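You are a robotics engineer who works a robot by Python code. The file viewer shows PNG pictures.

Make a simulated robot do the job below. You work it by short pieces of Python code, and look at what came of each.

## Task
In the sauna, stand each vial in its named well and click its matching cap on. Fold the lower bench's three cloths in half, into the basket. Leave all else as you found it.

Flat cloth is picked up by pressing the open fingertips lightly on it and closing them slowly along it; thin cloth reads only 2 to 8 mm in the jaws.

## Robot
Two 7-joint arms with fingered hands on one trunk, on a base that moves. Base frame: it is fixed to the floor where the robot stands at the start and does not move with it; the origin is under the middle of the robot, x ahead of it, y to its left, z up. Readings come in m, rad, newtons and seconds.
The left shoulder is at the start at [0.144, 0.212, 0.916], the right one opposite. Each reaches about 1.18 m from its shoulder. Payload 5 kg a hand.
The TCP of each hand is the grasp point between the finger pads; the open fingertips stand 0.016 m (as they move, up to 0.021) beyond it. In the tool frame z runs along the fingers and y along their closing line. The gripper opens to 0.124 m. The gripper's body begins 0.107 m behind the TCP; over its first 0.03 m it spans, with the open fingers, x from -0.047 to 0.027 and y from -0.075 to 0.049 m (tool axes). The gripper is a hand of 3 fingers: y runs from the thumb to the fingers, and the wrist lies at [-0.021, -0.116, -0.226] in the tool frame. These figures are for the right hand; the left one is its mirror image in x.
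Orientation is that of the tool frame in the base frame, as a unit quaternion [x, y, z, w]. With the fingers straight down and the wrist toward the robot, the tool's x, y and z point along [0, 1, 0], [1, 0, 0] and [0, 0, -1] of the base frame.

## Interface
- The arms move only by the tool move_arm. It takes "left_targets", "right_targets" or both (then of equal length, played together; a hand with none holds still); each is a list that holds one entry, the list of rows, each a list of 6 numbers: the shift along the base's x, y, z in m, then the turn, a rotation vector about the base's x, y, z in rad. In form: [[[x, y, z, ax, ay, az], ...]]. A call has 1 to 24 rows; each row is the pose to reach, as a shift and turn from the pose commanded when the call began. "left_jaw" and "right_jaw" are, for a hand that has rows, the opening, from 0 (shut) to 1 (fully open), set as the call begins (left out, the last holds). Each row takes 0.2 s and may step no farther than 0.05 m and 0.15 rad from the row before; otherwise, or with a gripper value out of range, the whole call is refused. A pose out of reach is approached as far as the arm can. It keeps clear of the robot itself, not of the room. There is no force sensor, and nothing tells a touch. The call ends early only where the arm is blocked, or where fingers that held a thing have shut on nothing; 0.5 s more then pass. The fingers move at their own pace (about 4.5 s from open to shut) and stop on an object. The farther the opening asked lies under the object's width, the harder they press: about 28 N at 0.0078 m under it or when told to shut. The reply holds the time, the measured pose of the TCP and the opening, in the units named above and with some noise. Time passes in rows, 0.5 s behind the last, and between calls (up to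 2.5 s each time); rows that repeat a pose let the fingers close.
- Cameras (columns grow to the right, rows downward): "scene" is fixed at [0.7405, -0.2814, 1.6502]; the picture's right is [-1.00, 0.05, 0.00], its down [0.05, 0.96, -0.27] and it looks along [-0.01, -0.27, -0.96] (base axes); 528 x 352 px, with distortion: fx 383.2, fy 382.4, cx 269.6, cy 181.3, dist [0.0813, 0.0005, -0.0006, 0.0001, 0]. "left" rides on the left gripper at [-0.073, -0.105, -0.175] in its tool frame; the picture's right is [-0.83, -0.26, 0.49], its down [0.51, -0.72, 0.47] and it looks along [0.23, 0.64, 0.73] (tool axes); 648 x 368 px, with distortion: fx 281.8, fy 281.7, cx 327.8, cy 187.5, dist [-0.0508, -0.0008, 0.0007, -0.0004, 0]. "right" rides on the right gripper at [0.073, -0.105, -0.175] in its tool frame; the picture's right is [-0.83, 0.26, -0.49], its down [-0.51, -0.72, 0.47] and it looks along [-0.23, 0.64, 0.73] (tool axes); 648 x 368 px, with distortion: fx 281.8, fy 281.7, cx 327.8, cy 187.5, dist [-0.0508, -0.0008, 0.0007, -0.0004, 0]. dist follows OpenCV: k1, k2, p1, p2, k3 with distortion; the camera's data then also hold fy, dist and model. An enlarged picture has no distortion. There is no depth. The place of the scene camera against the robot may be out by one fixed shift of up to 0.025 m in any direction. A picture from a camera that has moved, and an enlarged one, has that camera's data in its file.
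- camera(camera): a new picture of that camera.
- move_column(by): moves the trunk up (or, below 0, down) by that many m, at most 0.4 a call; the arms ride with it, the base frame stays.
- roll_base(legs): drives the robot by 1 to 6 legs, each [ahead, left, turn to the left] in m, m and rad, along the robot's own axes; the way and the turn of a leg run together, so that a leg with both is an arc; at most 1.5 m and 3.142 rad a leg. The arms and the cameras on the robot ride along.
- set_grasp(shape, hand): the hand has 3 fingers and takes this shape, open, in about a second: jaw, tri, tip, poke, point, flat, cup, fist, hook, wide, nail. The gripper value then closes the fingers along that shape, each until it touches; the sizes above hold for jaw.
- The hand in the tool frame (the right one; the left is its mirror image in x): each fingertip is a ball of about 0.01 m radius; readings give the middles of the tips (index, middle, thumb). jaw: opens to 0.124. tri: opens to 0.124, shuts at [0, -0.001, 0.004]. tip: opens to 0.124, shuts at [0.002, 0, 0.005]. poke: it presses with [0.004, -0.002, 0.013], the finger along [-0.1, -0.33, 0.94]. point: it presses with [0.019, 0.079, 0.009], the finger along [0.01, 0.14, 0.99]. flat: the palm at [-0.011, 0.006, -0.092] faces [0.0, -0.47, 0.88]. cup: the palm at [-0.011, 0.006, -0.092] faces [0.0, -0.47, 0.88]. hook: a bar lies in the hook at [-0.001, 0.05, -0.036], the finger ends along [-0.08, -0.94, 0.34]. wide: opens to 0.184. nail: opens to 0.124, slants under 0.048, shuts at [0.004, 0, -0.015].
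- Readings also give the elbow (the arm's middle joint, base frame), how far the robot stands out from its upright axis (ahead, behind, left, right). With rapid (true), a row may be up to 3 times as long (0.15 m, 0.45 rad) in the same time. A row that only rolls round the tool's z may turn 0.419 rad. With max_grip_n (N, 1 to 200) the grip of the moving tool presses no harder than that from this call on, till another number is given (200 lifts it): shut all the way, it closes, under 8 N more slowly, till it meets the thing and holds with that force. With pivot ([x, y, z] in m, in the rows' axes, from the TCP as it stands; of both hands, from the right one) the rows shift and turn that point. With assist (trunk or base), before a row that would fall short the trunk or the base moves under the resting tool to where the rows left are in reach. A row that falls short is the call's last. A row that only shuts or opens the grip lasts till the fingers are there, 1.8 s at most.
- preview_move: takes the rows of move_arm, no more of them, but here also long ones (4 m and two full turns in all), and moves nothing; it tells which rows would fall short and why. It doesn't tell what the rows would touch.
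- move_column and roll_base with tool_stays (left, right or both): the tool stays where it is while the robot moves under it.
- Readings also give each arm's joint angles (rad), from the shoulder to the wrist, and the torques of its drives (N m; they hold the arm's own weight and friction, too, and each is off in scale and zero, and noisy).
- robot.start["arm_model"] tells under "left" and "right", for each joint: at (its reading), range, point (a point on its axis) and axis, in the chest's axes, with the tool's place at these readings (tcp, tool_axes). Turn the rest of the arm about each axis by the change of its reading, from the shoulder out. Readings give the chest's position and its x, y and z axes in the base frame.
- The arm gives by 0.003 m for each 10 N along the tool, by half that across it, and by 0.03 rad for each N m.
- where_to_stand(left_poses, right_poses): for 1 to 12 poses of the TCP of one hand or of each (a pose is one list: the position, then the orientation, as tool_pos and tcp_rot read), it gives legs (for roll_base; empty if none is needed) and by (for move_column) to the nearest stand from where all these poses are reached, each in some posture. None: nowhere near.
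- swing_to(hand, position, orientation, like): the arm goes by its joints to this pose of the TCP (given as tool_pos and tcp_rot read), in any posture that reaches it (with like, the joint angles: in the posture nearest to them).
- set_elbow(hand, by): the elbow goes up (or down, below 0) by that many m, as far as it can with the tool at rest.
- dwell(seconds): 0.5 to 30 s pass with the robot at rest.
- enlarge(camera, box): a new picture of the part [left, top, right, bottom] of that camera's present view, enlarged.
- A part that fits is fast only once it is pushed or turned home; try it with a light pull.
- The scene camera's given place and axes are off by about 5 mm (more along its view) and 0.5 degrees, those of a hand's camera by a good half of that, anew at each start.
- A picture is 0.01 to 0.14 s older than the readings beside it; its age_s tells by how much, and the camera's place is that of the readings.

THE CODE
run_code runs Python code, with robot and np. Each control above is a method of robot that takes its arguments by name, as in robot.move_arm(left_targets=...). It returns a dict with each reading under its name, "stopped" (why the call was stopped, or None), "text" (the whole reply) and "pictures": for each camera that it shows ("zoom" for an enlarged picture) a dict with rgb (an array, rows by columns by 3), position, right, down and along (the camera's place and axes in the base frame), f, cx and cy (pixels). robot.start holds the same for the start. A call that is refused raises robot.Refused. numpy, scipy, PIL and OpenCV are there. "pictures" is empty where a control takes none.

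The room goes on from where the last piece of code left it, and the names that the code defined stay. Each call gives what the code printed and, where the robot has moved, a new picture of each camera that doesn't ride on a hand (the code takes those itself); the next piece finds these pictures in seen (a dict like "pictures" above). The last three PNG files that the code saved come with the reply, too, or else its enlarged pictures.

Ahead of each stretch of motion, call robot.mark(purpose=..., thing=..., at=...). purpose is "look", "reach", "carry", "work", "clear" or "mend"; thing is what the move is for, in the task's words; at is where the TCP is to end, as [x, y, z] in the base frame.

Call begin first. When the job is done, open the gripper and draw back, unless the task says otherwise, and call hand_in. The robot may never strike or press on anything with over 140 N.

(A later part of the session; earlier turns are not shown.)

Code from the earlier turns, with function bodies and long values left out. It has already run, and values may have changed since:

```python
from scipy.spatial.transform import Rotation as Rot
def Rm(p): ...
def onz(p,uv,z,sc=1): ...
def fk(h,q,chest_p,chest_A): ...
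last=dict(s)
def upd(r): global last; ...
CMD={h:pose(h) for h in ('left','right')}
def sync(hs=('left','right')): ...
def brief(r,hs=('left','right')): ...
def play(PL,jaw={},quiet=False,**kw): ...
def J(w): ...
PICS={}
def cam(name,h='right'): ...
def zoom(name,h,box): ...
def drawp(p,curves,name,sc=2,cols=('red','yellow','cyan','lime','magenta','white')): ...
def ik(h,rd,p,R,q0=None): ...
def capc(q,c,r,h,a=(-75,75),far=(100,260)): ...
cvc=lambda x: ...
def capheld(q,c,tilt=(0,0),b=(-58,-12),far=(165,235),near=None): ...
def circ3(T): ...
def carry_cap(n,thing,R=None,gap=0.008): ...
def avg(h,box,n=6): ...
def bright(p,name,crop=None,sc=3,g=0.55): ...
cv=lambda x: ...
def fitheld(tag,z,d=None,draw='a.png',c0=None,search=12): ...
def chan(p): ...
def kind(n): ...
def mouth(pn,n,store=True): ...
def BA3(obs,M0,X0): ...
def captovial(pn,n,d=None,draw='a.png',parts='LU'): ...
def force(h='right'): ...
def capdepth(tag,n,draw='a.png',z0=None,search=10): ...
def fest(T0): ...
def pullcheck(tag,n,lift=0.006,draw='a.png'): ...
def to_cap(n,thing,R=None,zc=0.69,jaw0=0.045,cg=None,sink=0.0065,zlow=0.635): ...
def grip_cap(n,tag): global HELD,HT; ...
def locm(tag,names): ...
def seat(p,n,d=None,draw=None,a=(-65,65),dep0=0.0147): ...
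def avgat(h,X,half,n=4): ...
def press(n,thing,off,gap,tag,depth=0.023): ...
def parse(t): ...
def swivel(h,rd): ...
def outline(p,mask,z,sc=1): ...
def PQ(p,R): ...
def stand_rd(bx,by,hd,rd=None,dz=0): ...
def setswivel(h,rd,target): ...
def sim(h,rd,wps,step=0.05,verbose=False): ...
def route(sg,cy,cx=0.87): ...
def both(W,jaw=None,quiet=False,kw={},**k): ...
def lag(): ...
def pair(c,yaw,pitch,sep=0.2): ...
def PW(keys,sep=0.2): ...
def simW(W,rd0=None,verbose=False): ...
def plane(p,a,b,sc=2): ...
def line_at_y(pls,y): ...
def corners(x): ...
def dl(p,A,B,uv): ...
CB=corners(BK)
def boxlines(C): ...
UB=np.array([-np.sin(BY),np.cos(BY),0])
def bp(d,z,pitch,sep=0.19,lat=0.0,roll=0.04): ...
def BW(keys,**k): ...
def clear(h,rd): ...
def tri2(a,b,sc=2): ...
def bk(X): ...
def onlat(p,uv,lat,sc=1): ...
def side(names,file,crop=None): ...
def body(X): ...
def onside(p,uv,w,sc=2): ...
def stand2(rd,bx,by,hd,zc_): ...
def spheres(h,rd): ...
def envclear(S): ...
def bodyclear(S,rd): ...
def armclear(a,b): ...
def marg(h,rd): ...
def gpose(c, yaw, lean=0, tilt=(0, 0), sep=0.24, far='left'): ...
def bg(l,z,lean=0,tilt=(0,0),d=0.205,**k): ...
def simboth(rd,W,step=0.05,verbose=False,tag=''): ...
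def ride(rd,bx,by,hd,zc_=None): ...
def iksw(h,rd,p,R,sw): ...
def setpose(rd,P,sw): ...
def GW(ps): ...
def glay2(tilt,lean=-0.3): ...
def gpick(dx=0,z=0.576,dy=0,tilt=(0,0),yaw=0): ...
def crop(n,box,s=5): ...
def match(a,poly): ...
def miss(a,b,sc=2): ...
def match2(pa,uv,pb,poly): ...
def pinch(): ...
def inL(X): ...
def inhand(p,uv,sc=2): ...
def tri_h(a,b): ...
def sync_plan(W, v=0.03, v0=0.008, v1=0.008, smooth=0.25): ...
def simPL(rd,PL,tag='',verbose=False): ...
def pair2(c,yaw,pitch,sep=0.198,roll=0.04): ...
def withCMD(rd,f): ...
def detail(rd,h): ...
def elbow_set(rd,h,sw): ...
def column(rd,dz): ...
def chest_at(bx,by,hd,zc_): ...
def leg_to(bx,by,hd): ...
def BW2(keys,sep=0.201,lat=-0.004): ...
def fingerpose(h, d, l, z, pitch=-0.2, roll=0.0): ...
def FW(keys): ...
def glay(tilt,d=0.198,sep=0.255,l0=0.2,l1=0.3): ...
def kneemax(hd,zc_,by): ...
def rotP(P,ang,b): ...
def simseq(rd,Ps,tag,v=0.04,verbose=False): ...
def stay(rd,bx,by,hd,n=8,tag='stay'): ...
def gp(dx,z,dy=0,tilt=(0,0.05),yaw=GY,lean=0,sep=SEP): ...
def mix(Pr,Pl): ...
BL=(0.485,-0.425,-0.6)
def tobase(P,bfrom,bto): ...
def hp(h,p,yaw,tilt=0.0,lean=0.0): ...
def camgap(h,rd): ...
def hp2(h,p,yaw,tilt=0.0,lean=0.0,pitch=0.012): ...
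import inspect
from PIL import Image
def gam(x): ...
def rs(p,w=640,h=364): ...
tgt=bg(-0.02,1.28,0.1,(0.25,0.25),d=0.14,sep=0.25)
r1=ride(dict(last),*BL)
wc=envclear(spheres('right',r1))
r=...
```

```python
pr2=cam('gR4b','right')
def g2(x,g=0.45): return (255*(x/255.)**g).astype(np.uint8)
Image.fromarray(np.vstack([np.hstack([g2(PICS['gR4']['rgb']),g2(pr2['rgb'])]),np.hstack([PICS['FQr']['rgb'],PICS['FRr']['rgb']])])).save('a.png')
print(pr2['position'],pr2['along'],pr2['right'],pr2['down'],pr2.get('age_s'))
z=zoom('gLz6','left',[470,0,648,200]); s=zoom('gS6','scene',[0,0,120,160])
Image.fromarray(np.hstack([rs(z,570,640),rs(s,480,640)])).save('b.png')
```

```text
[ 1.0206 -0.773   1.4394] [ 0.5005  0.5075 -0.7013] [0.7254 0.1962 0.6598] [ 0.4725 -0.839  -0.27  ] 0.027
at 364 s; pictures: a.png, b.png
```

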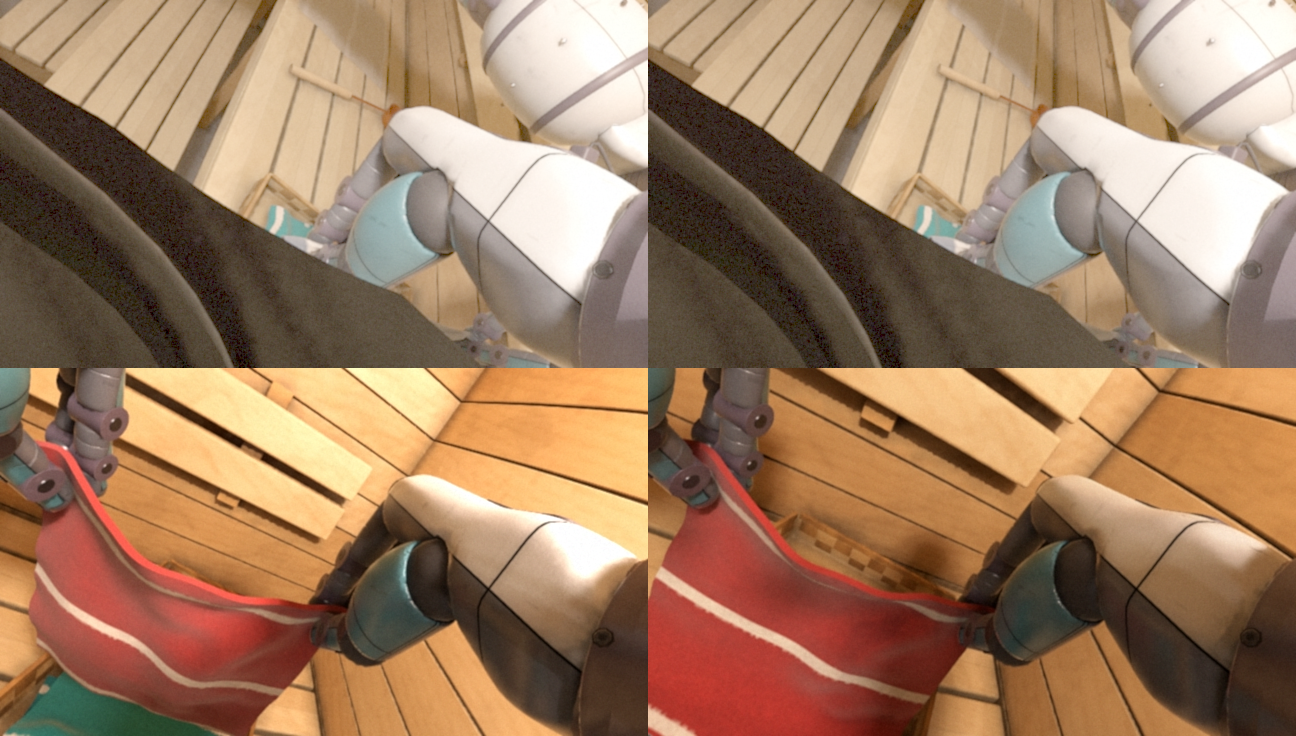

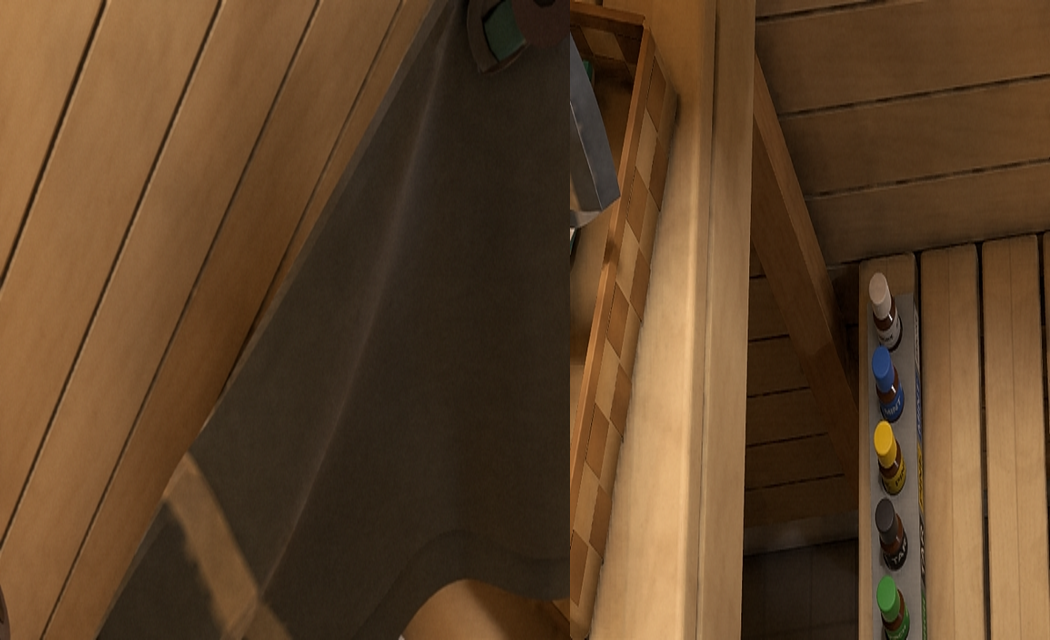

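```python
t,A,P=fk('right',last['right_joint angles'],np.array(last['chest position']),last['chest axes'])
print(np.round(P,3)); 
try: print(camgap('right',last))
except Exception as e: print(e)
p=pr2
for X in np.linspace(P[3],P[5],11):
    d=X-p['position']; print(np.round(X,3),np.round([d@p['right'],d@p['down'],d@p['along']],3))
print(last['right_joint angles'],last['right_joint torques'])
```

```text
[[ 0.442 -0.578  1.291]
 [ 0.395 -0.647  1.291]
 [ 0.508 -0.729  1.259]
 [ 0.791 -0.905  1.213]
 [ 0.906 -0.885  1.3  ]
 [ 1.098 -0.792  1.512]
 [ 1.114 -0.765  1.467]]
-0.013
[ 0.791 -0.905  1.213] [-0.342  0.064 -0.023]
[ 0.822 -0.894  1.243] [-0.297  0.061 -0.023]
[ 0.853 -0.883  1.273] [-0.253  0.058 -0.023]
[ 0.883 -0.871  1.303] [-0.209  0.055 -0.023]
[ 0.914 -0.86   1.333] [-0.165  0.051 -0.023]
[ 0.945 -0.849  1.363] [-0.121  0.048 -0.023]
[ 0.975 -0.838  1.393] [-0.076  0.045 -0.023]
[ 1.006 -0.826  1.423] [-0.032  0.042 -0.023]
[ 1.037 -0.815  1.453] [ 0.012  0.039 -0.023]
[ 1.067 -0.804  1.483] [ 0.056  0.036 -0.022]
[ 1.098 -0.792  1.512] [ 0.1    0.033 -0.022]
[1.738, 0.024, -0.679, 1.395, 1.395, -1.819, -0.871] [42.69, -1.1, 12.02, 7.18, 0.48, 1.01, 0.31]
at 364 s; pictures: none, as the robot has not moved
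```

```python
def simcg(rd,Ps,v=0.04):
    PL=withCMD(rd,lambda: sync_plan(GW(Ps),v)); rd=dict(rd); o=[]
    for p,R in PL['right']:
        rd=ik('right',rd,p,R); o.append(camgap('right',rd))
    return o
for tl in ((0.25,0.25),(0.4,0.25),(0.5,0.3)):
    for l0 in (0.1,0.2):
        Ps=glay(tl,sep=0.25,l0=l0); simseq(dict(last),Ps,'lay %s %s'%(tl,l0)); print('    ',simcg(last,Ps))
print({h:bk(CMD[h][0]) for h in CMD})
```

```text
lay (0.25, 0.25) 0.1 rows 12 | R sw 47 d 0.76-0.81 mg 0.19(j6) wall 0.03 ub 0.05 lb 0.50 body 0.16 err 0.000 | L sw 81 d 0.84-0.91 mg 0.50(j4) wall 0.15 ub 0.05 lb 0.53 body 0.25 err 0.000 | arms 0.12 sep 0.250-0.250
     [-0.014, -0.017, -0.023, -0.026, -0.024, -0.021, -0.016, -0.012, -0.008, -0.004, -0.002, -0.001]
lay (0.25, 0.25) 0.2 rows 12 | R sw 47 d 0.76-0.81 mg 0.19(j6) wall 0.04 ub 0.05 lb 0.50 body 0.16 err 0.000 | L sw 81 d 0.84-0.90 mg 0.54(j4) wall 0.16 ub 0.05 lb 0.53 body 0.25 err 0.000 | arms 0.13 sep 0.250-0.250
     [-0.014, -0.017, -0.023, -0.025, -0.024, -0.02, -0.016, -0.012, -0.008, -0.004, -0.002, -0.001]
lay (0.4, 0.25) 0.1 rows 12 | R sw 47 d 0.75-0.78 mg 0.20(j6) wall 0.03 ub 0.04 lb 0.48 body 0.16 err 0.000 | L sw 81 d 0.84-0.91 mg 0.50(j4) wall 0.15 ub 0.05 lb 0.53 body 0.25 err 0.000 | arms 0.13 sep 0.250-0.250
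     [-0.014, -0.017, -0.02, -0.02, -0.018, -0.014, -0.01, -0.005, -0.001, 0.003, 0.006, 0.006]
lay (0.4, 0.25) 0.2 rows 12 | R sw 47 d 0.75-0.78 mg 0.20(j6) wall 0.03 ub 0.04 lb 0.48 body 0.16 err 0.000 | L sw 81 d 0.84-0.90 mg 0.54(j4) wall 0.16 ub 0.05 lb 0.53 body 0.25 err 0.000 | arms 0.13 sep 0.250-0.250
     [-0.013, -0.016, -0.019, -0.019, -0.017, -0.013, -0.009, -0.005, -0.0, 0.004, 0.006, 0.007]
lay (0.5, 0.3) 0.1 rows 12 | R sw 46 d 0.73-0.76 mg 0.20(j6) wall 0.02 ub 0.04 lb 0.46 body 0.16 err 0.000 | L sw 82 d 0.84-0.90 mg 0.58(j5) wall 0.15 ub 0.05 lb 0.53 body 0.25 err 0.000 | arms 0.13 sep 0.250-0.250
     [-0.013, -0.016, -0.018, -0.015, -0.013, -0.009, -0.005, -0.0, 0.004, 0.008, 0.01, 0.011]
lay (0.5, 0.3) 0.2 rows 12 | R sw 47 d 0.73-0.76 mg 0.20(j6) wall 0.02 ub 0.04 lb 0.46 body 0.16 err 0.000 | L sw 82 d 0.84-0.89 mg 0.58(j5) wall 0.16 ub 0.05 lb 0.53 body 0.25 err 0.000 | arms 0.13 sep 0.250-0.250
     [-0.013, -0.016, -0.017, -0.014, -0.012, -0.008, -0.004, 0.001, 0.005, 0.009, 0.011, 0.012]
{'left': array([ 0.2479, -0.0332,  1.2792]), 'right': array([-0.002 , -0.0334,  1.2801])}
at 364 s; pictures: none, as the robot has not moved
```

```python
p=PICS['gL4']
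def onplane(p,uv,X0,n,sc=1):
    A=onz(p,uv,0.0,sc); o=np.array(p['position']); d=A-o
    if d@np.array(p['along'])<0: d=-d
    return o+d*((X0-o)@n)/(d@n)
X0=CMD['left'][0]
for nm,uv in (('hem far corner',(420,335)),('hem stripe',(535,240)),('hem mid',(600,185)),('top stripe',(432,137)),('far end',(305,295))):
    print(nm,bk(onplane(p,uv,X0,UB)))
res=[]
for l in (-0.08,):
  for z in (1.22,):
    for tl in (0.25,0.4):
      for ln in (-0.1,0.1,0.3,0.45):
        for yw in (-0.3,0,0.3):
            P=bg(l,z,ln,(tl,0.25),d=0.198,sep=0.25)['right']; R=Rot.from_euler('z',yw)*P[1]
            rd=dict(last)
            PL=withCMD(rd,lambda: sync_plan({'right':[(P[0],R)]},0.04))
            for q,Rq in PL['right']: rd=ik('right',rd,q,Rq)
            print(tl,ln,yw,'cg',camgap('right',rd),'sw',swivel('right',rd),'mg',np.round(marg('right',rd),2),envclear(spheres('right',rd)))
```

```text
hem far corner [ 0.3425 -0.0332  0.995 ]
hem stripe [ 0.1361 -0.0332  1.0812]
hem mid [ 0.0633 -0.0332  1.1076]
top stripe [ 0.1404 -0.0332  1.2934]
far end [ 0.3131 -0.0332  1.2455]
0.25 -0.1 -0.3 cg 0.003 sw (35.1, 0.779) mg [0.42 6.  ] [0.0219 0.1991 0.5312]
0.25 -0.1 0 cg -0.026 sw (34.2, 0.821) mg [0.29 6.  ] [0.011  0.1991 0.558 ]
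0.25 -0.1 0.3 cg -0.038 sw (35.1, 0.863) mg [0.14 6.  ] [0.0104 0.1991 0.598 ]
0.25 0.1 -0.3 cg 0.003 sw (41.5, 0.785) mg [0.35 6.  ] [0.0368 0.197  0.5649]
0.25 0.1 0 cg -0.025 sw (40.4, 0.813) mg [0.27 6.  ] [0.0401 0.197  0.5795]
0.25 0.1 0.3 cg -0.038 sw (40.5, 0.844) mg [0.16 6.  ] [0.0366 0.197  0.6025]
0.25 0.3 -0.3 cg 0.002 sw (48.0, 0.796) mg [0.27 6.  ] [0.0481 0.1902 0.5976]
0.25 0.3 0 cg -0.024 sw (46.9, 0.809) mg [0.24 6.  ] [0.051  0.1902 0.6016]
0.25 0.3 0.3 cg -0.038 sw (46.4, 0.825) mg [0.17 6.  ] [0.0574 0.1902 0.6105]
0.25 0.45 -0.3 cg 0.001 sw (52.9, 0.807) mg [0.22 6.  ] [0.0612 0.1837 0.6205]
0.25 0.45 0 cg -0.023 sw (51.9, 0.808) mg [0.21 6.  ] [0.0578 0.1837 0.6179]
0.25 0.45 0.3 cg -0.038 sw (51.0, 0.813) mg [0.18 6.  ] [0.0568 0.1837 0.6183]
0.4 -0.1 -0.3 cg 0.006 sw (35.7, 0.748) mg [0.49 6.  ] [0.0247 0.1965 0.5108]
0.4 -0.1 0 cg -0.02 sw (33.6, 0.789) mg [0.38 6.  ] [0.0113 0.1965 0.5304]
0.4 -0.1 0.3 cg -0.031 sw (33.2, 0.835) mg [0.22 6.  ] [0.0029 0.1965 0.5639]
0.4 0.1 -0.3 cg 0.007 sw (42.2, 0.751) mg [0.42 6.  ] [0.0251 0.1942 0.5441]
0.4 0.1 0 cg -0.018 sw (39.8, 0.778) mg [0.36 6.  ] [0.0313 0.1942 0.5517]
0.4 0.1 0.3 cg -0.032 sw (38.6, 0.811) mg [0.25 6.  ] [0.0283 0.1942 0.5695]
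0.4 0.3 -0.3 cg 0.007 sw (48.8, 0.76) mg [0.34 6.  ] [0.0331 0.1877 0.5775]
0.4 0.3 0 cg -0.017 sw (46.4, 0.772) mg [0.32 6.  ] [0.0327 0.1877 0.575 ]
0.4 0.3 0.3 cg -0.031 sw (44.6, 0.79) mg [0.27 6.  ] [0.0366 0.1877 0.5794]
0.4 0.45 -0.3 cg 0.007 sw (53.8, 0.77) mg [0.28 6.  ] [0.044  0.1816 0.6014]
0.4 0.45 0 cg -0.016 sw (51.4, 0.77) mg [0.29 6.  ] [0.0373 0.1816 0.5931]
0.4 0.45 0.3 cg -0.031 sw (49.3, 0.777) mg [0.27 6.  ] [0.0349 0.1816 0.5892]
at 364 s; pictures: none, as the robot has not moved
```

```python
def bg2(l,z,lean,yr=-0.25,tilt=(0.25,0.25),d=0.198,sep=0.25):
    P=bg(l,z,lean,tilt,d=d,sep=sep); P['right']=(P['right'][0],Rot.from_euler('z',yr)*P['right'][1]); return P
Ps=[bg2(-0.05,1.26,0.17,yr=-0.2,d=0.175),bg2(-0.08,1.225,0.22)]
Pl=[bg2(-0.08,1.185,0.22),bg2(0.0,1.12,0.26,yr=-0.2),bg2(0.08,1.048,0.3,yr=-0.1)]
rd=simseq(dict(last),Ps,'a',verbose=True); print(simcg(last,Ps)); simseq(rd,Pl,'b'); print(simcg(rd,Pl))
PL=sync_plan(GW(Ps),v=0.025,v0=0.008,v1=0.006)
robot.mark(purpose='carry',thing='grey cloth',at=[float(x) for x in Ps[-1]['right'][0]])
play(PL); pinch(); print(swivel('right',last),envclear(spheres('right',last)),camgap('right',last))
pr=cam('gR5','right'); pl=cam('gL5','left')
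drawp(pr,boxlines(CB),'a.png'); drawp(pl,boxlines(CB),'b.png')
```

```text
[ 1.28 -0.72  1.28] R [40.5   0.75  0.2   6.    0.04  0.28  0.58  0.19  0.  ] L [85.2   0.84  0.79  1.    0.21  0.28  0.72  0.27  0.  ] [0.131 0.25 ]
[ 1.29 -0.73  1.27] R [41.5   0.76  0.22  6.    0.04  0.28  0.59  0.19  0.  ] L [84.6   0.85  0.79  5.    0.21  0.27  0.72  0.27  0.  ] [0.131 0.25 ]
[ 1.31 -0.74  1.26] R [43.    0.78  0.25  6.    0.05  0.27  0.59  0.19  0.  ] L [83.3   0.87  0.76  5.    0.2   0.26  0.71  0.26  0.  ] [0.13 0.25]
[ 1.33 -0.76  1.24] R [44.3   0.79  0.27  6.    0.05  0.25  0.59  0.19  0.  ] L [82.2   0.89  0.66  4.    0.18  0.25  0.71  0.26  0.  ] [0.127 0.25 ]
[ 1.34 -0.77  1.23] R [45.    0.79  0.29  6.    0.04  0.23  0.59  0.19  0.  ] L [81.5   0.9   0.59  4.    0.17  0.23  0.7   0.25  0.  ] [0.123 0.25 ]
[ 1.34 -0.78  1.23] R [45.2   0.8   0.29  6.    0.04  0.23  0.59  0.19  0.  ] L [81.2   0.9   0.56  4.    0.17  0.23  0.7   0.25  0.  ] [0.122 0.25 ]
a rows 6 | R sw 45 d 0.75-0.80 mg 0.20(j6) wall 0.04 ub 0.23 lb 0.58 body 0.19 err 0.000 | L sw 81 d 0.84-0.90 mg 0.56(j4) wall 0.17 ub 0.23 lb 0.70 body 0.25 err 0.000 | arms 0.12 sep 0.250-0.250
[-0.011, -0.009, -0.004, -0.002, -0.003, -0.003]
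b rows 9 | R sw 48 d 0.78-0.79 mg 0.26(j2) wall 0.04 ub 0.05 lb 0.50 body 0.16 err 0.000 | L sw 81 d 0.87-0.90 mg 0.57(j5) wall 0.17 ub 0.05 lb 0.53 body 0.25 err 0.000 | arms 0.12 sep 0.250-0.250
[-0.002, -0.001, 0.001, 0.003, 0.006, 0.007, 0.007, 0.008, 0.008]
right pos [ 1.2169 -0.7594  1.2257] cmd [ 1.2166 -0.76    1.225 ] ypr [ 1.126  0.193 -0.252] w 0.0 elbow [0.782, -0.928, 1.2588]
left pos [ 1.4641 -0.7968  1.2247] cmd [ 1.4638 -0.7974  1.225 ] ypr [-1.78  -0.229  0.26 ] w 0.0 elbow [1.1039, -0.3789, 1.34]
t 365.7 stopped None base [0.4661, -0.4386, -0.602] chest [0.4986, -0.4616, 1.2987]
left i-t 0.0204 m-t 0.0204 ty -0.0132 w 0.0000 lag [ 0.0003  0.0006 -0.0003]
right i-t 0.0210 m-t 0.0200 ty -0.0140 w 0.0000 lag [0.0003 0.0006 0.0007]
(56.5, 0.796) [0.0179 0.1995 0.6255] 0.007
at 366 s; pictures: scene, a.png, b.png
```

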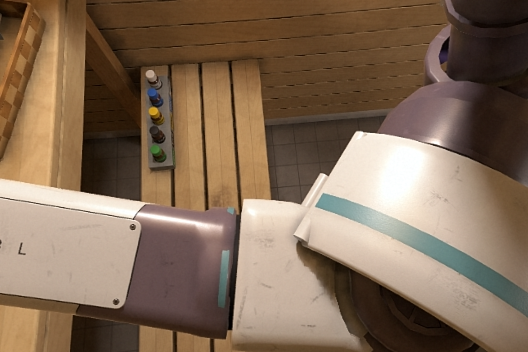

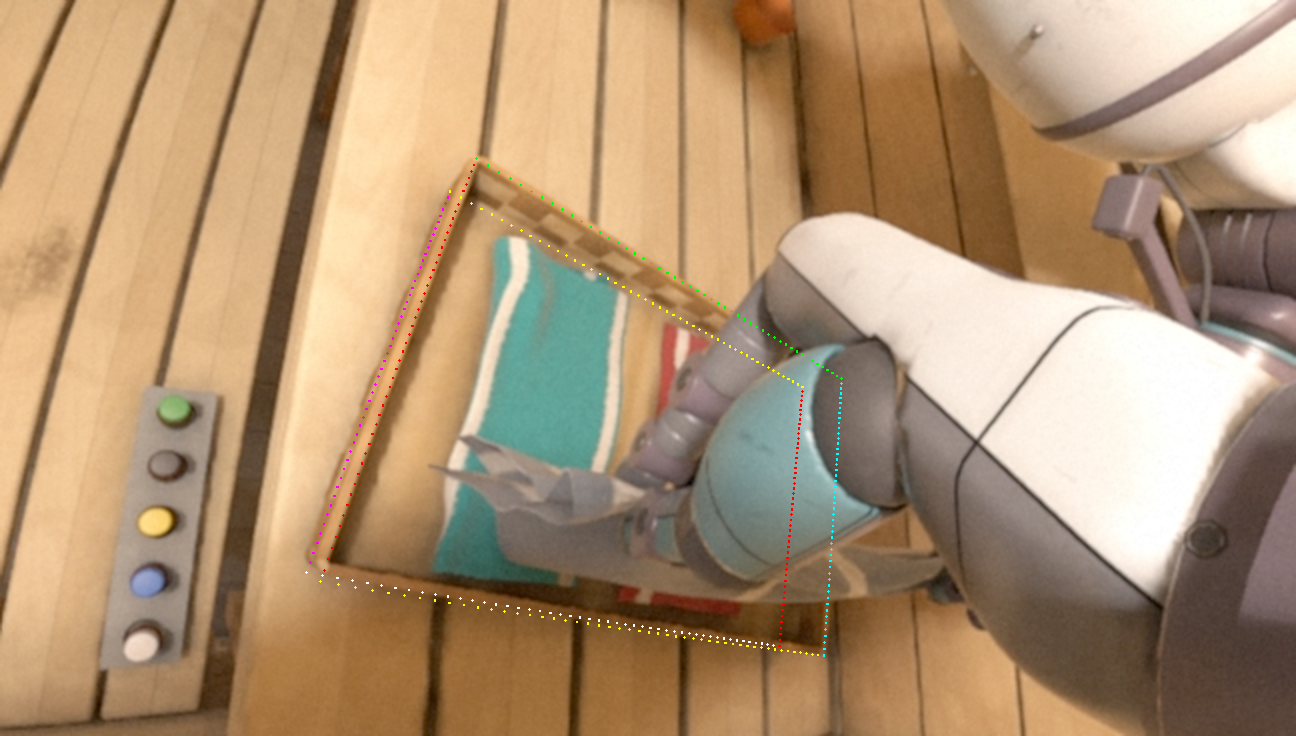

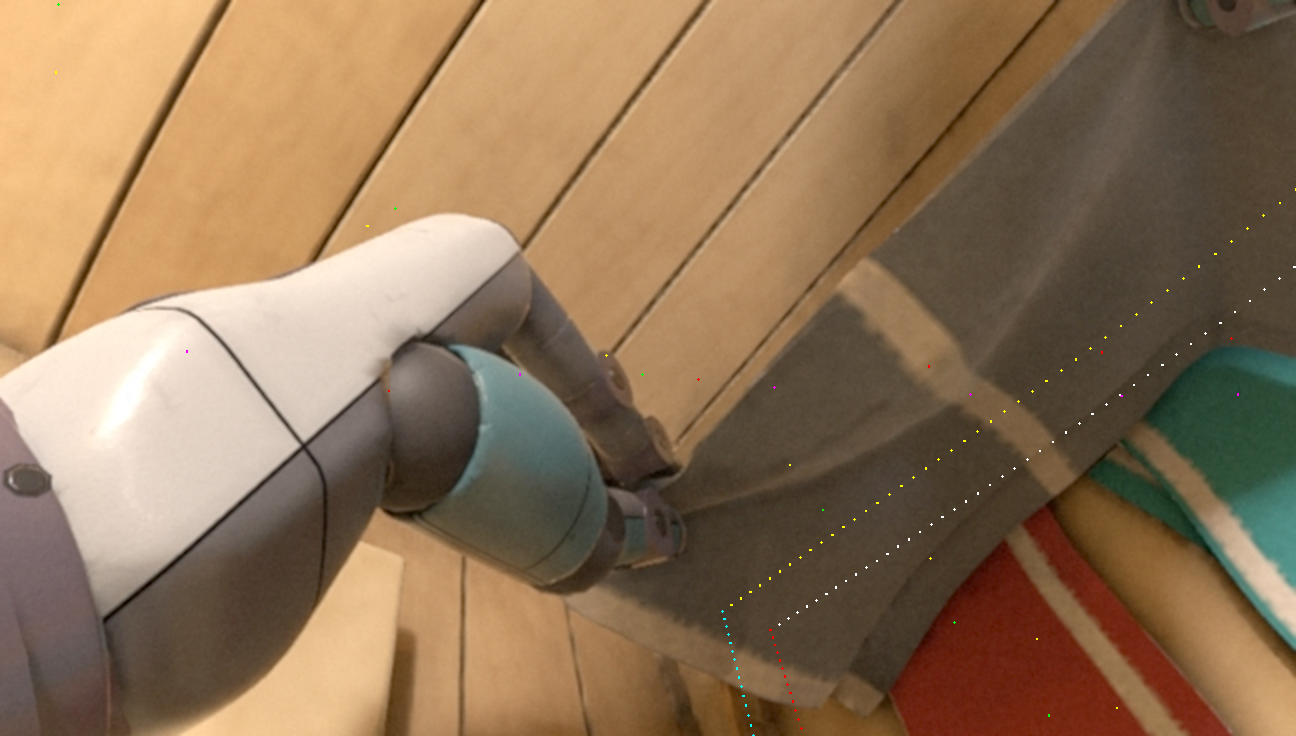

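```python
for z in (1.04,1.06,1.08):
    print(z,[np.round(bk(onz(pr,uv,z,2))[:2],3) for uv in ((462,437),(430,466),(505,550))],[np.round(bk(onz(pl,uv,z,2))[:2],3) for uv in ((820,705),(870,712),(1070,490),(1230,348))])
Pl=[bg2(-0.072,1.185,0.24),bg2(0.005,1.12,0.28,yr=-0.25),bg2(0.08,1.048,0.3,yr=-0.15)]
simseq(dict(last),Pl,'b',verbose=True); print(simcg(last,Pl))
print(last['right_joint torques'],last['right_joint angles'])
```

```text
1.04 [array([ 0.052, -0.044]), array([ 0.039, -0.067]), array([ 0.1  , -0.105])] [array([ 0.389, -0.061]), array([ 0.362, -0.046]), array([ 0.214, -0.089]), array([ 0.119, -0.102])]
1.06 [array([ 0.046, -0.048]), array([ 0.033, -0.07 ]), array([ 0.091, -0.106])] [array([ 0.377, -0.053]), array([ 0.352, -0.039]), array([ 0.214, -0.08 ]), array([ 0.125, -0.092])]
1.08 [array([ 0.04 , -0.053]), array([ 0.028, -0.073]), array([ 0.082, -0.107])] [array([ 0.366, -0.045]), array([ 0.343, -0.032]), array([ 0.215, -0.07 ]), array([ 0.132, -0.081])]
[ 1.34 -0.78  1.22] R [56.8   0.8   0.41  6.    0.02  0.22  0.62  0.2   0.  ] L [80.3   0.9   0.57  4.    0.17  0.22  0.69  0.25  0.  ] [0.122 0.25 ]
[ 1.34 -0.77  1.2 ] R [57.2   0.79  0.43  6.    0.02  0.2   0.61  0.2   0.  ] L [80.2   0.9   0.6   4.    0.17  0.2   0.68  0.25  0.  ] [0.125 0.25 ]
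[ 1.34 -0.75  1.17] R [58.    0.78  0.45  6.    0.03  0.17  0.6   0.2   0.  ] L [80.1   0.89  0.66  4.    0.19  0.17  0.66  0.25  0.  ] [0.127 0.25 ]
[ 1.35 -0.72  1.14] R [58.8   0.78  0.44  2.    0.04  0.15  0.58  0.19  0.  ] L [79.9   0.88  0.67  5.    0.22  0.14  0.63  0.26  0.  ] [0.127 0.25 ]
[ 1.35 -0.7   1.12] R [59.5   0.78  0.41  2.    0.05  0.12  0.57  0.19  0.  ] L [79.8   0.88  0.65  5.    0.25  0.12  0.6   0.26  0.  ] [0.126 0.25 ]
[ 1.36 -0.67  1.09] R [59.8   0.78  0.38  2.    0.07  0.09  0.56  0.18  0.  ] L [79.9   0.88  0.63  5.    0.28  0.09  0.58  0.26  0.  ] [0.125 0.25 ]
[ 1.36 -0.64  1.07] R [59.9   0.79  0.34  2.    0.08  0.07  0.55  0.18  0.  ] L [80.1   0.88  0.6   5.    0.31  0.07  0.55  0.26  0.  ] [0.124 0.25 ]
[ 1.36 -0.63  1.05] R [60.    0.79  0.32  2.    0.09  0.05  0.54  0.17  0.  ] L [80.3   0.88  0.59  5.    0.32  0.05  0.54  0.26  0.  ] [0.122 0.25 ]
[ 1.36 -0.62  1.05] R [60.    0.79  0.32  2.    0.1   0.05  0.53  0.17  0.  ] L [80.4   0.88  0.58  5.    0.33  0.05  0.53  0.26  0.  ] [0.122 0.25 ]
b rows 9 | R sw 60 d 0.78-0.80 mg 0.32(j2) wall 0.02 ub 0.05 lb 0.53 body 0.17 err 0.000 | L sw 80 d 0.88-0.90 mg 0.57(j4) wall 0.17 ub 0.05 lb 0.53 body 0.25 err 0.000 | arms 0.12 sep 0.250-0.250
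[0.008, 0.01, 0.013, 0.016, 0.019, 0.019, 0.02, 0.02, 0.02]
[44.94, 1.15, 14.5, 6.18, 0.16, 0.9, 0.31] [1.848, 0.089, -0.949, 1.216, 1.363, -1.602, -0.794]
at 366 s; pictures: none, as the robot has not moved
```

```python
Pl=[bg2(-0.078,1.185,0.27),bg2(0.002,1.118,0.3,yr=-0.25),bg2(0.085,1.05,0.3,yr=-0.15)]
simseq(dict(last),Pl,'b')
PL=sync_plan(GW(Pl),v=0.02,v0=0.008,v1=0.006); print(len(PL['right']))
robot.mark(purpose='work',thing='grey cloth',at=[float(x) for x in Pl[-1]['right'][0]])
play(PL); pinch(); print(swivel('right',last),envclear(spheres('right',last)),camgap('right',last))
pr=cam('gR6','right'); pl=cam('gL6','left')
drawp(pr,boxlines(CB),'a.png'); drawp(pl,boxlines(CB),'b.png')
```

```text
b rows 9 | R sw 60 d 0.78-0.80 mg 0.31(j2) wall 0.02 ub 0.05 lb 0.54 body 0.17 err 0.000 | L sw 80 d 0.88-0.90 mg 0.57(j4) wall 0.17 ub 0.05 lb 0.53 body 0.25 err 0.000 | arms 0.12 sep 0.250-0.250
14
right pos [ 1.2419 -0.5949  1.0503] cmd [ 1.2413 -0.5969  1.05  ] ypr [ 1.204  0.271 -0.258] w 0.0 elbow [0.8181, -0.8638, 1.232]
left pos [ 1.4889 -0.6331  1.0506] cmd [ 1.4885 -0.6343  1.05  ] ypr [-1.802 -0.308  0.265] w 0.0 elbow [1.1058, -0.235, 1.235]
t 370.1 stopped None base [0.4662, -0.4387, -0.602] chest [0.4986, -0.4618, 1.2985]
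left i-t 0.0204 m-t 0.0204 ty -0.0132 w 0.0000 lag [0.0004 0.0012 0.0006]
right i-t 0.0210 m-t 0.0200 ty -0.0140 w 0.0000 lag [0.0006 0.002  0.0003]
(74.8, 0.795) [0.0797 0.0203 0.5058] 0.029
at 370 s; pictures: scene, a.png, b.png
```

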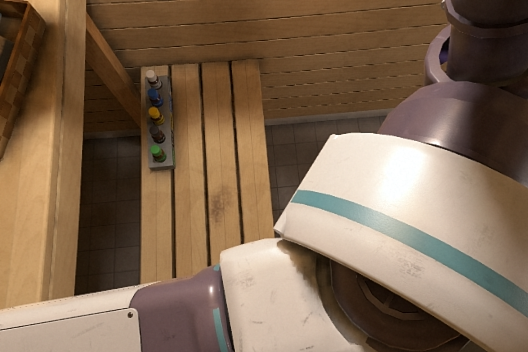

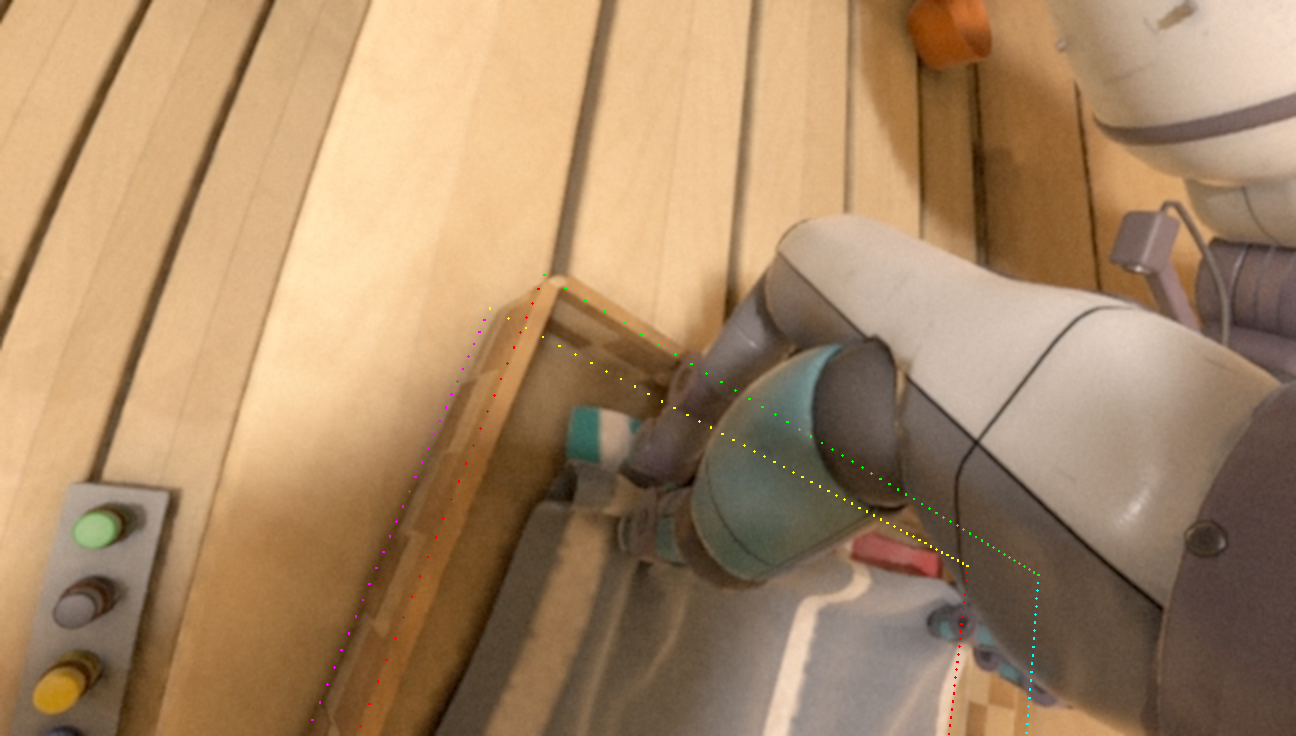

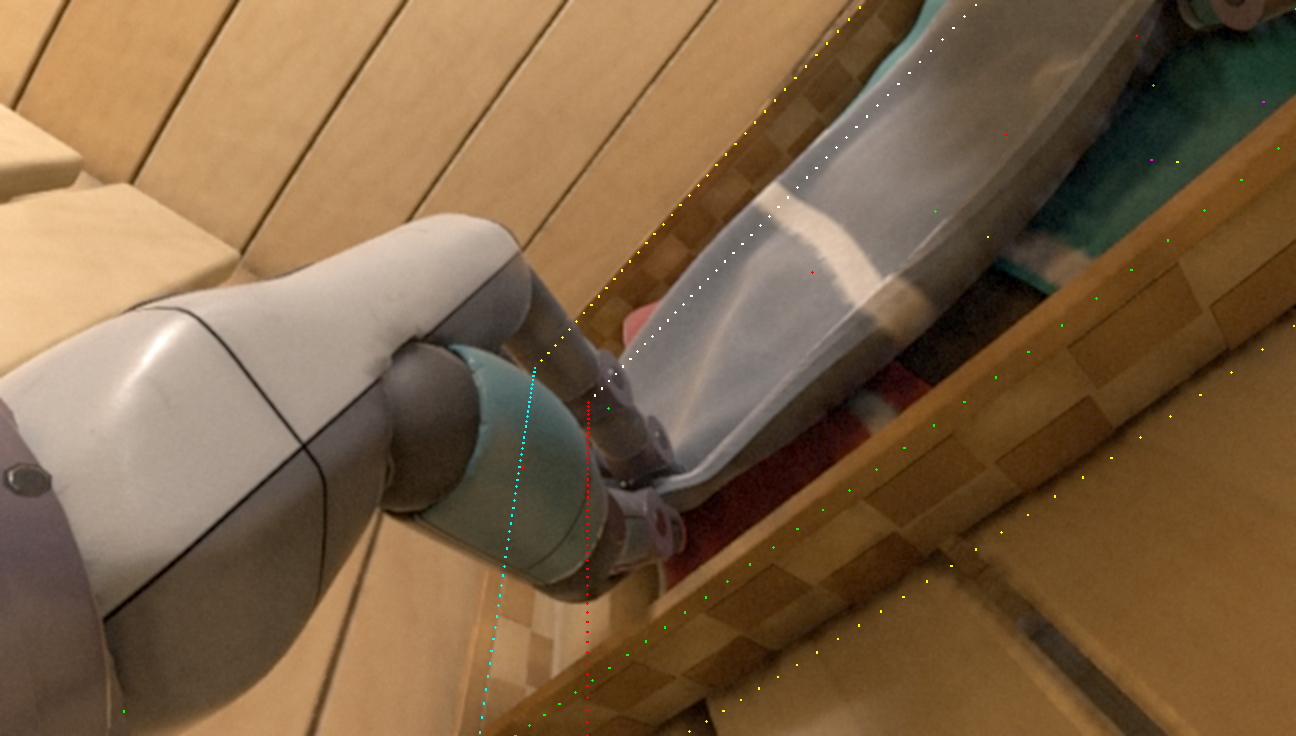

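```python
a=zoom('gRz7','right',[240,190,380,300]); b=zoom('gLz7','left',[430,0,648,170]); c=zoom('gRz8','right',[360,250,540,368]); d=zoom('gLz8','left',[280,130,480,290])
Image.fromarray(gam(np.vstack([np.hstack([rs(a,640,500),rs(b,640,500)]),np.hstack([rs(c,640,440),rs(d,640,440)])]))).save('b.png')
for z in (1.025,1.04,1.055):
    print(z,[np.round(bk(onz(pr,uv,z,2))[:2],3) for uv in ((570,462),(535,505),(440,730),(865,565))],[np.round(bk(onz(pl,uv,z,2))[:2],3) for uv in ((770,187),(930,315),(880,282),(625,360),(940,10))])
```

```text
1.025 [array([0.045, 0.089]), array([0.037, 0.069]), array([ 0.032, -0.009]), array([0.246, 0.1  ])] [array([ 0.216, -0.106]), array([0.209, 0.081]), array([0.213, 0.047]), array([ 0.356, -0.08 ]), array([ 0.085, -0.106])]
1.04 [array([0.038, 0.086]), array([0.031, 0.068]), array([ 0.026, -0.004]), array([0.224, 0.096])] [array([ 0.216, -0.068]), array([0.21 , 0.098]), array([0.213, 0.068]), array([ 0.341, -0.045]), array([ 0.099, -0.068])]
1.055 [array([0.03 , 0.084]), array([0.024, 0.067]), array([0.02 , 0.001]), array([0.201, 0.093])] [array([ 0.216, -0.03 ]), array([0.212, 0.116]), array([0.214, 0.089]), array([ 0.326, -0.01 ]), array([ 0.114, -0.03 ])]
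at 371 s; pictures: b.png
```

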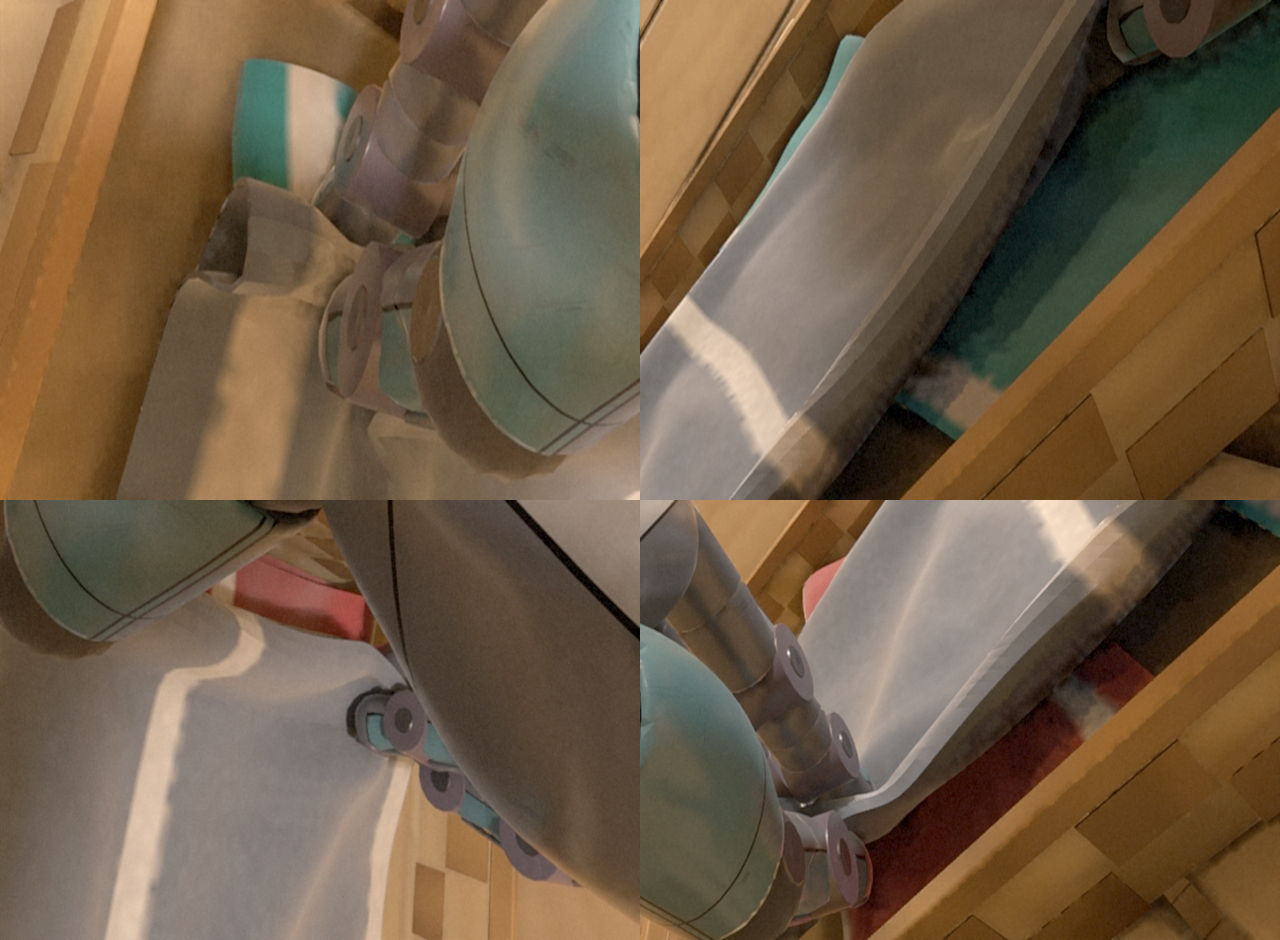

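```python
def back(P,s): return {h:(P[h][0]-P[h][1].apply([0,0,1])*s,P[h][1]) for h in P}
P0={h:CMD[h] for h in ('right','left')}
P1=back(P0,0.004); P2=back(P0,0.06); P3=bg2(0.125,1.19,0.3,yr=-0.15,d=0.17)
simseq(dict(last),[P2,P3],'out',verbose=True)
robot.mark(purpose='clear',thing='grey cloth',at=[float(x) for x in P3['right'][0]])
PL={h:[(P0[h][0]+(P1[h][0]-P0[h][0])*min(1,(i+1)/5),P0[h][1]) for i in range(5)] for h in P0}
play(PL,{'right':J(0.036),'left':J(0.036)},quiet=True); pinch()
if min(last['left_width'],last['right_width'])>0.02:
    play(sync_plan(GW([P2,P3]),v=0.025,v0=0.006,v1=0.008)); print(swivel('right',last),envclear(spheres('right',last)))
pr=cam('gR7','right'); pl=cam('gL7','left')
drawp(pr,boxlines(CB),'a.png'); drawp(pl,boxlines(CB),'b.png')
```

```text
[ 1.36 -0.61  1.06] R [74.9   0.79  0.35  2.    0.08  0.06  0.54  0.18  0.  ] L [80.8   0.87  0.58  5.    0.33  0.06  0.54  0.26  0.  ] [0.12 0.25]
[ 1.36 -0.61  1.07] R [75.    0.79  0.34  2.    0.08  0.07  0.56  0.18  0.  ] L [80.6   0.87  0.58  5.    0.34  0.07  0.56  0.27  0.  ] [0.121 0.249]
[ 1.36 -0.6   1.1 ] R [75.2   0.79  0.34  2.    0.08  0.1   0.59  0.18  0.  ] L [80.3   0.86  0.59  5.    0.35  0.1   0.59  0.27  0.  ] [0.122 0.248]
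[ 1.35 -0.59  1.14] R [75.4   0.79  0.33  2.    0.09  0.14  0.62  0.18  0.  ] L [79.7   0.85  0.6   5.    0.36  0.13  0.62  0.27  0.  ] [0.121 0.248]
[ 1.35 -0.58  1.17] R [75.6   0.79  0.31  2.    0.09  0.17  0.65  0.18  0.  ] L [78.9   0.85  0.61  5.    0.37  0.16  0.65  0.27  0.  ] [0.121 0.249]
[ 1.34 -0.57  1.18] R [75.7   0.79  0.31  2.    0.1   0.18  0.67  0.18  0.  ] L [78.3   0.85  0.62  5.    0.37  0.18  0.66  0.27  0.  ] [0.12 0.25]
[ 1.34 -0.57  1.19] R [75.8   0.79  0.3   2.    0.1   0.19  0.68  0.17  0.  ] L [78.1   0.85  0.62  5.    0.38  0.19  0.66  0.27  0.  ] [0.12 0.25]
out rows 7 | R sw 76 d 0.79-0.79 mg 0.30(j2) wall 0.08 ub 0.06 lb 0.54 body 0.17 err 0.000 | L sw 78 d 0.85-0.87 mg 0.58(j5) wall 0.33 ub 0.06 lb 0.54 body 0.26 err 0.000 | arms 0.12 sep 0.248-0.250
left i-t 0.0569 m-t 0.0594 ty -0.0287 w 0.0361 lag [0.0007 0.0006 0.0002]
right i-t 0.0564 m-t 0.0601 ty -0.0288 w 0.0367 lag [0.0008 0.0009 0.0001]
right pos [ 1.2208 -0.5524  1.1901] cmd [ 1.2196 -0.5531  1.19  ] ypr [ 1.203  0.275 -0.259] w 0.0365 elbow [0.817, -0.853, 1.3861]
left pos [ 1.4677 -0.5892  1.19  ] cmd [ 1.4668 -0.5905  1.19  ] ypr [-1.8   -0.308  0.265] w 0.0361 elbow [1.0982, -0.179, 1.2951]
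t 375.1 stopped None base [0.4662, -0.4387, -0.602] chest [0.4987, -0.4619, 1.299]
(94.4, 0.789) [0.0905 0.1612 0.6448]
at 375 s; pictures: scene, a.png, b.png
```

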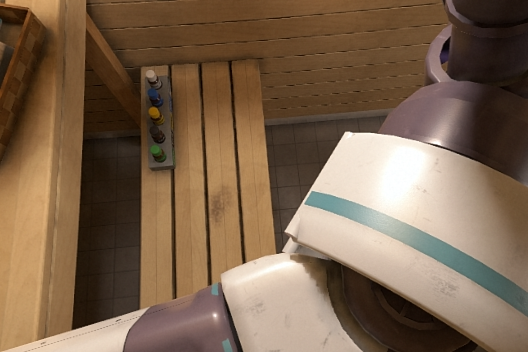

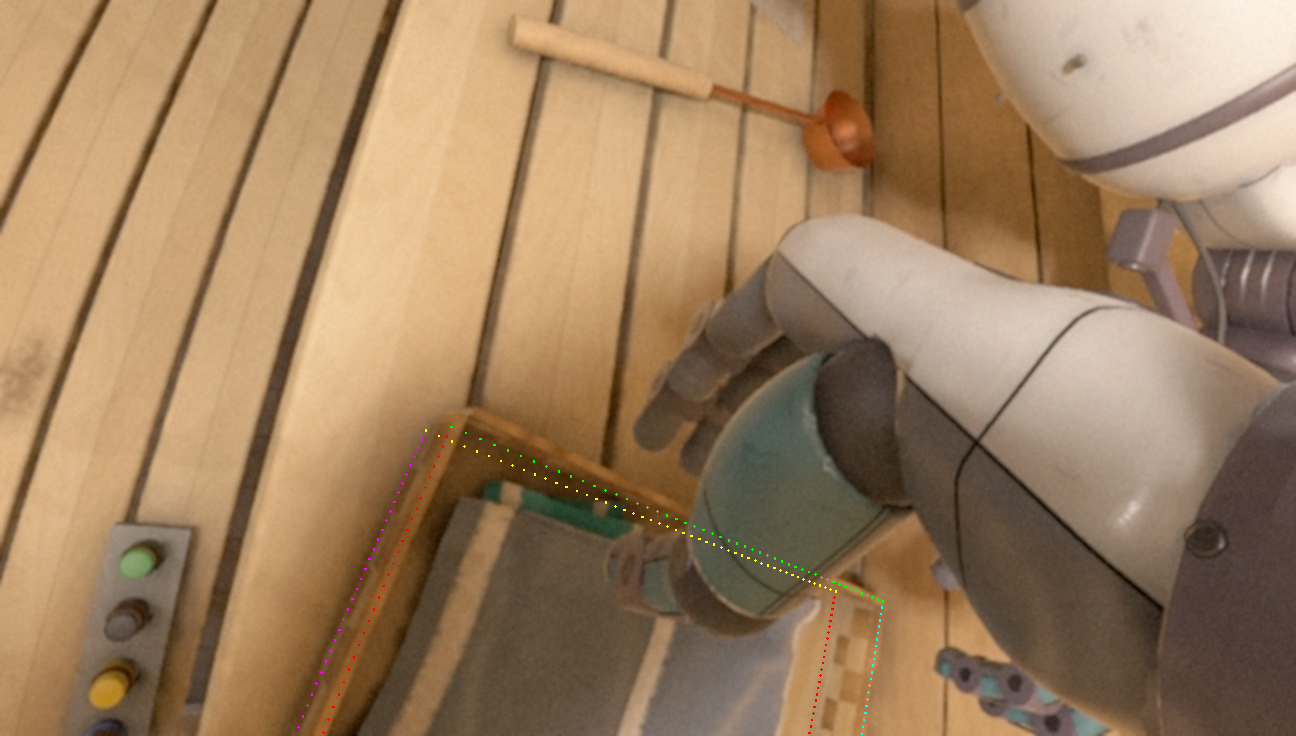

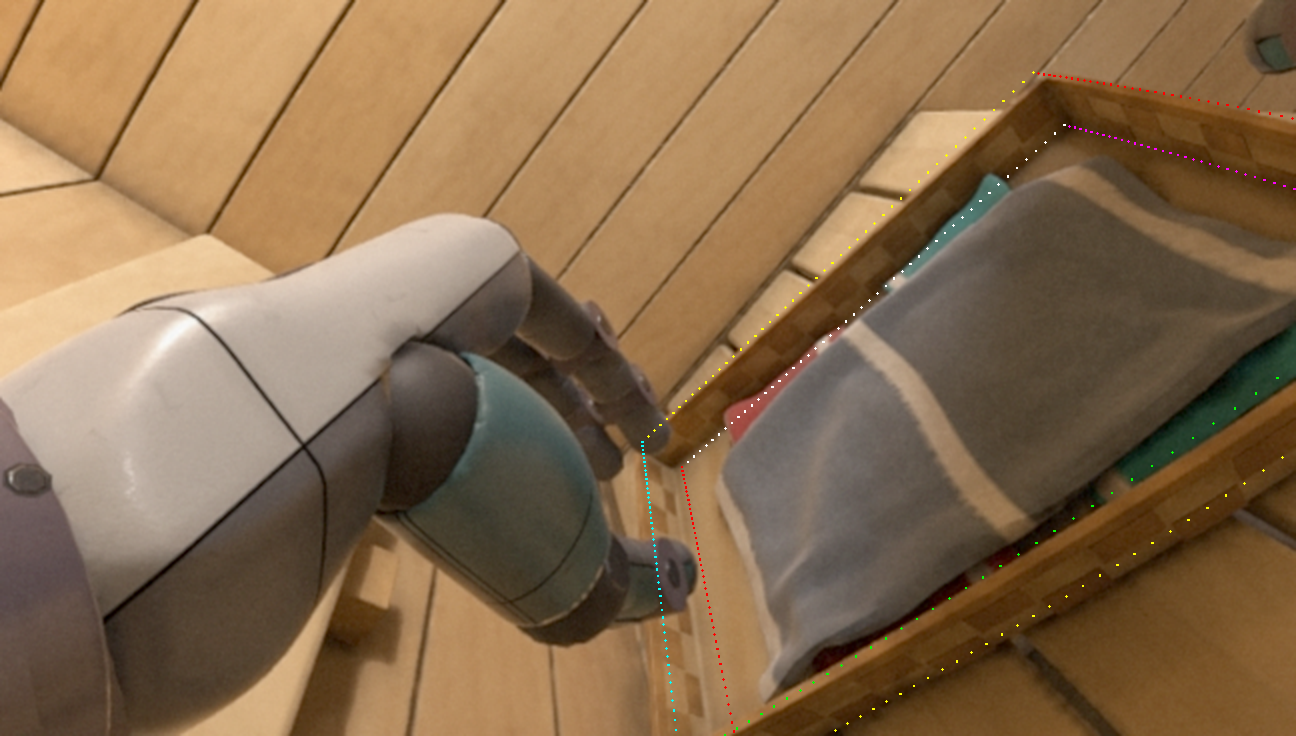

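```python
for z in (1.02,1.03):
    print(z,[np.round(bk(onz(pl,uv,z,2))[:2],3) for uv in ((1105,157),(1055,175),(857,322),(718,490),(765,700),(1030,535),(1290,250))],[np.round(bk(onz(pr,uv,z,2))[:2],3) for uv in ((460,497),(818,603))])
a=zoom('gLz9','left',[340,60,648,368]); Image.fromarray(gam(rs(a,1000,1000))).save('a.png')
s=cam('sEnd','scene'); s0=robot.start['pictures']['scene']
Image.fromarray(gam(np.hstack([np.array(Image.fromarray(x['rgb'][:200,:200]).resize((600,600),Image.LANCZOS)) for x in (s0,s)]))).save('b.png')
```

```text
1.02 [array([ 0.029, -0.053]), array([ 0.051, -0.073]), array([ 0.212, -0.098]), array([ 0.381, -0.051]), array([0.386, 0.118]), array([0.214, 0.12 ]), array([0.044, 0.08 ])] [array([0.029, 0.109]), array([0.376, 0.122])]
1.03 [array([ 0.035, -0.042]), array([ 0.056, -0.061]), array([ 0.211, -0.084]), array([ 0.374, -0.039]), array([0.379, 0.124]), array([0.213, 0.125]), array([0.049, 0.088])] [array([0.026, 0.108]), array([0.362, 0.121])]
at 375 s; pictures: a.png, b.png
```

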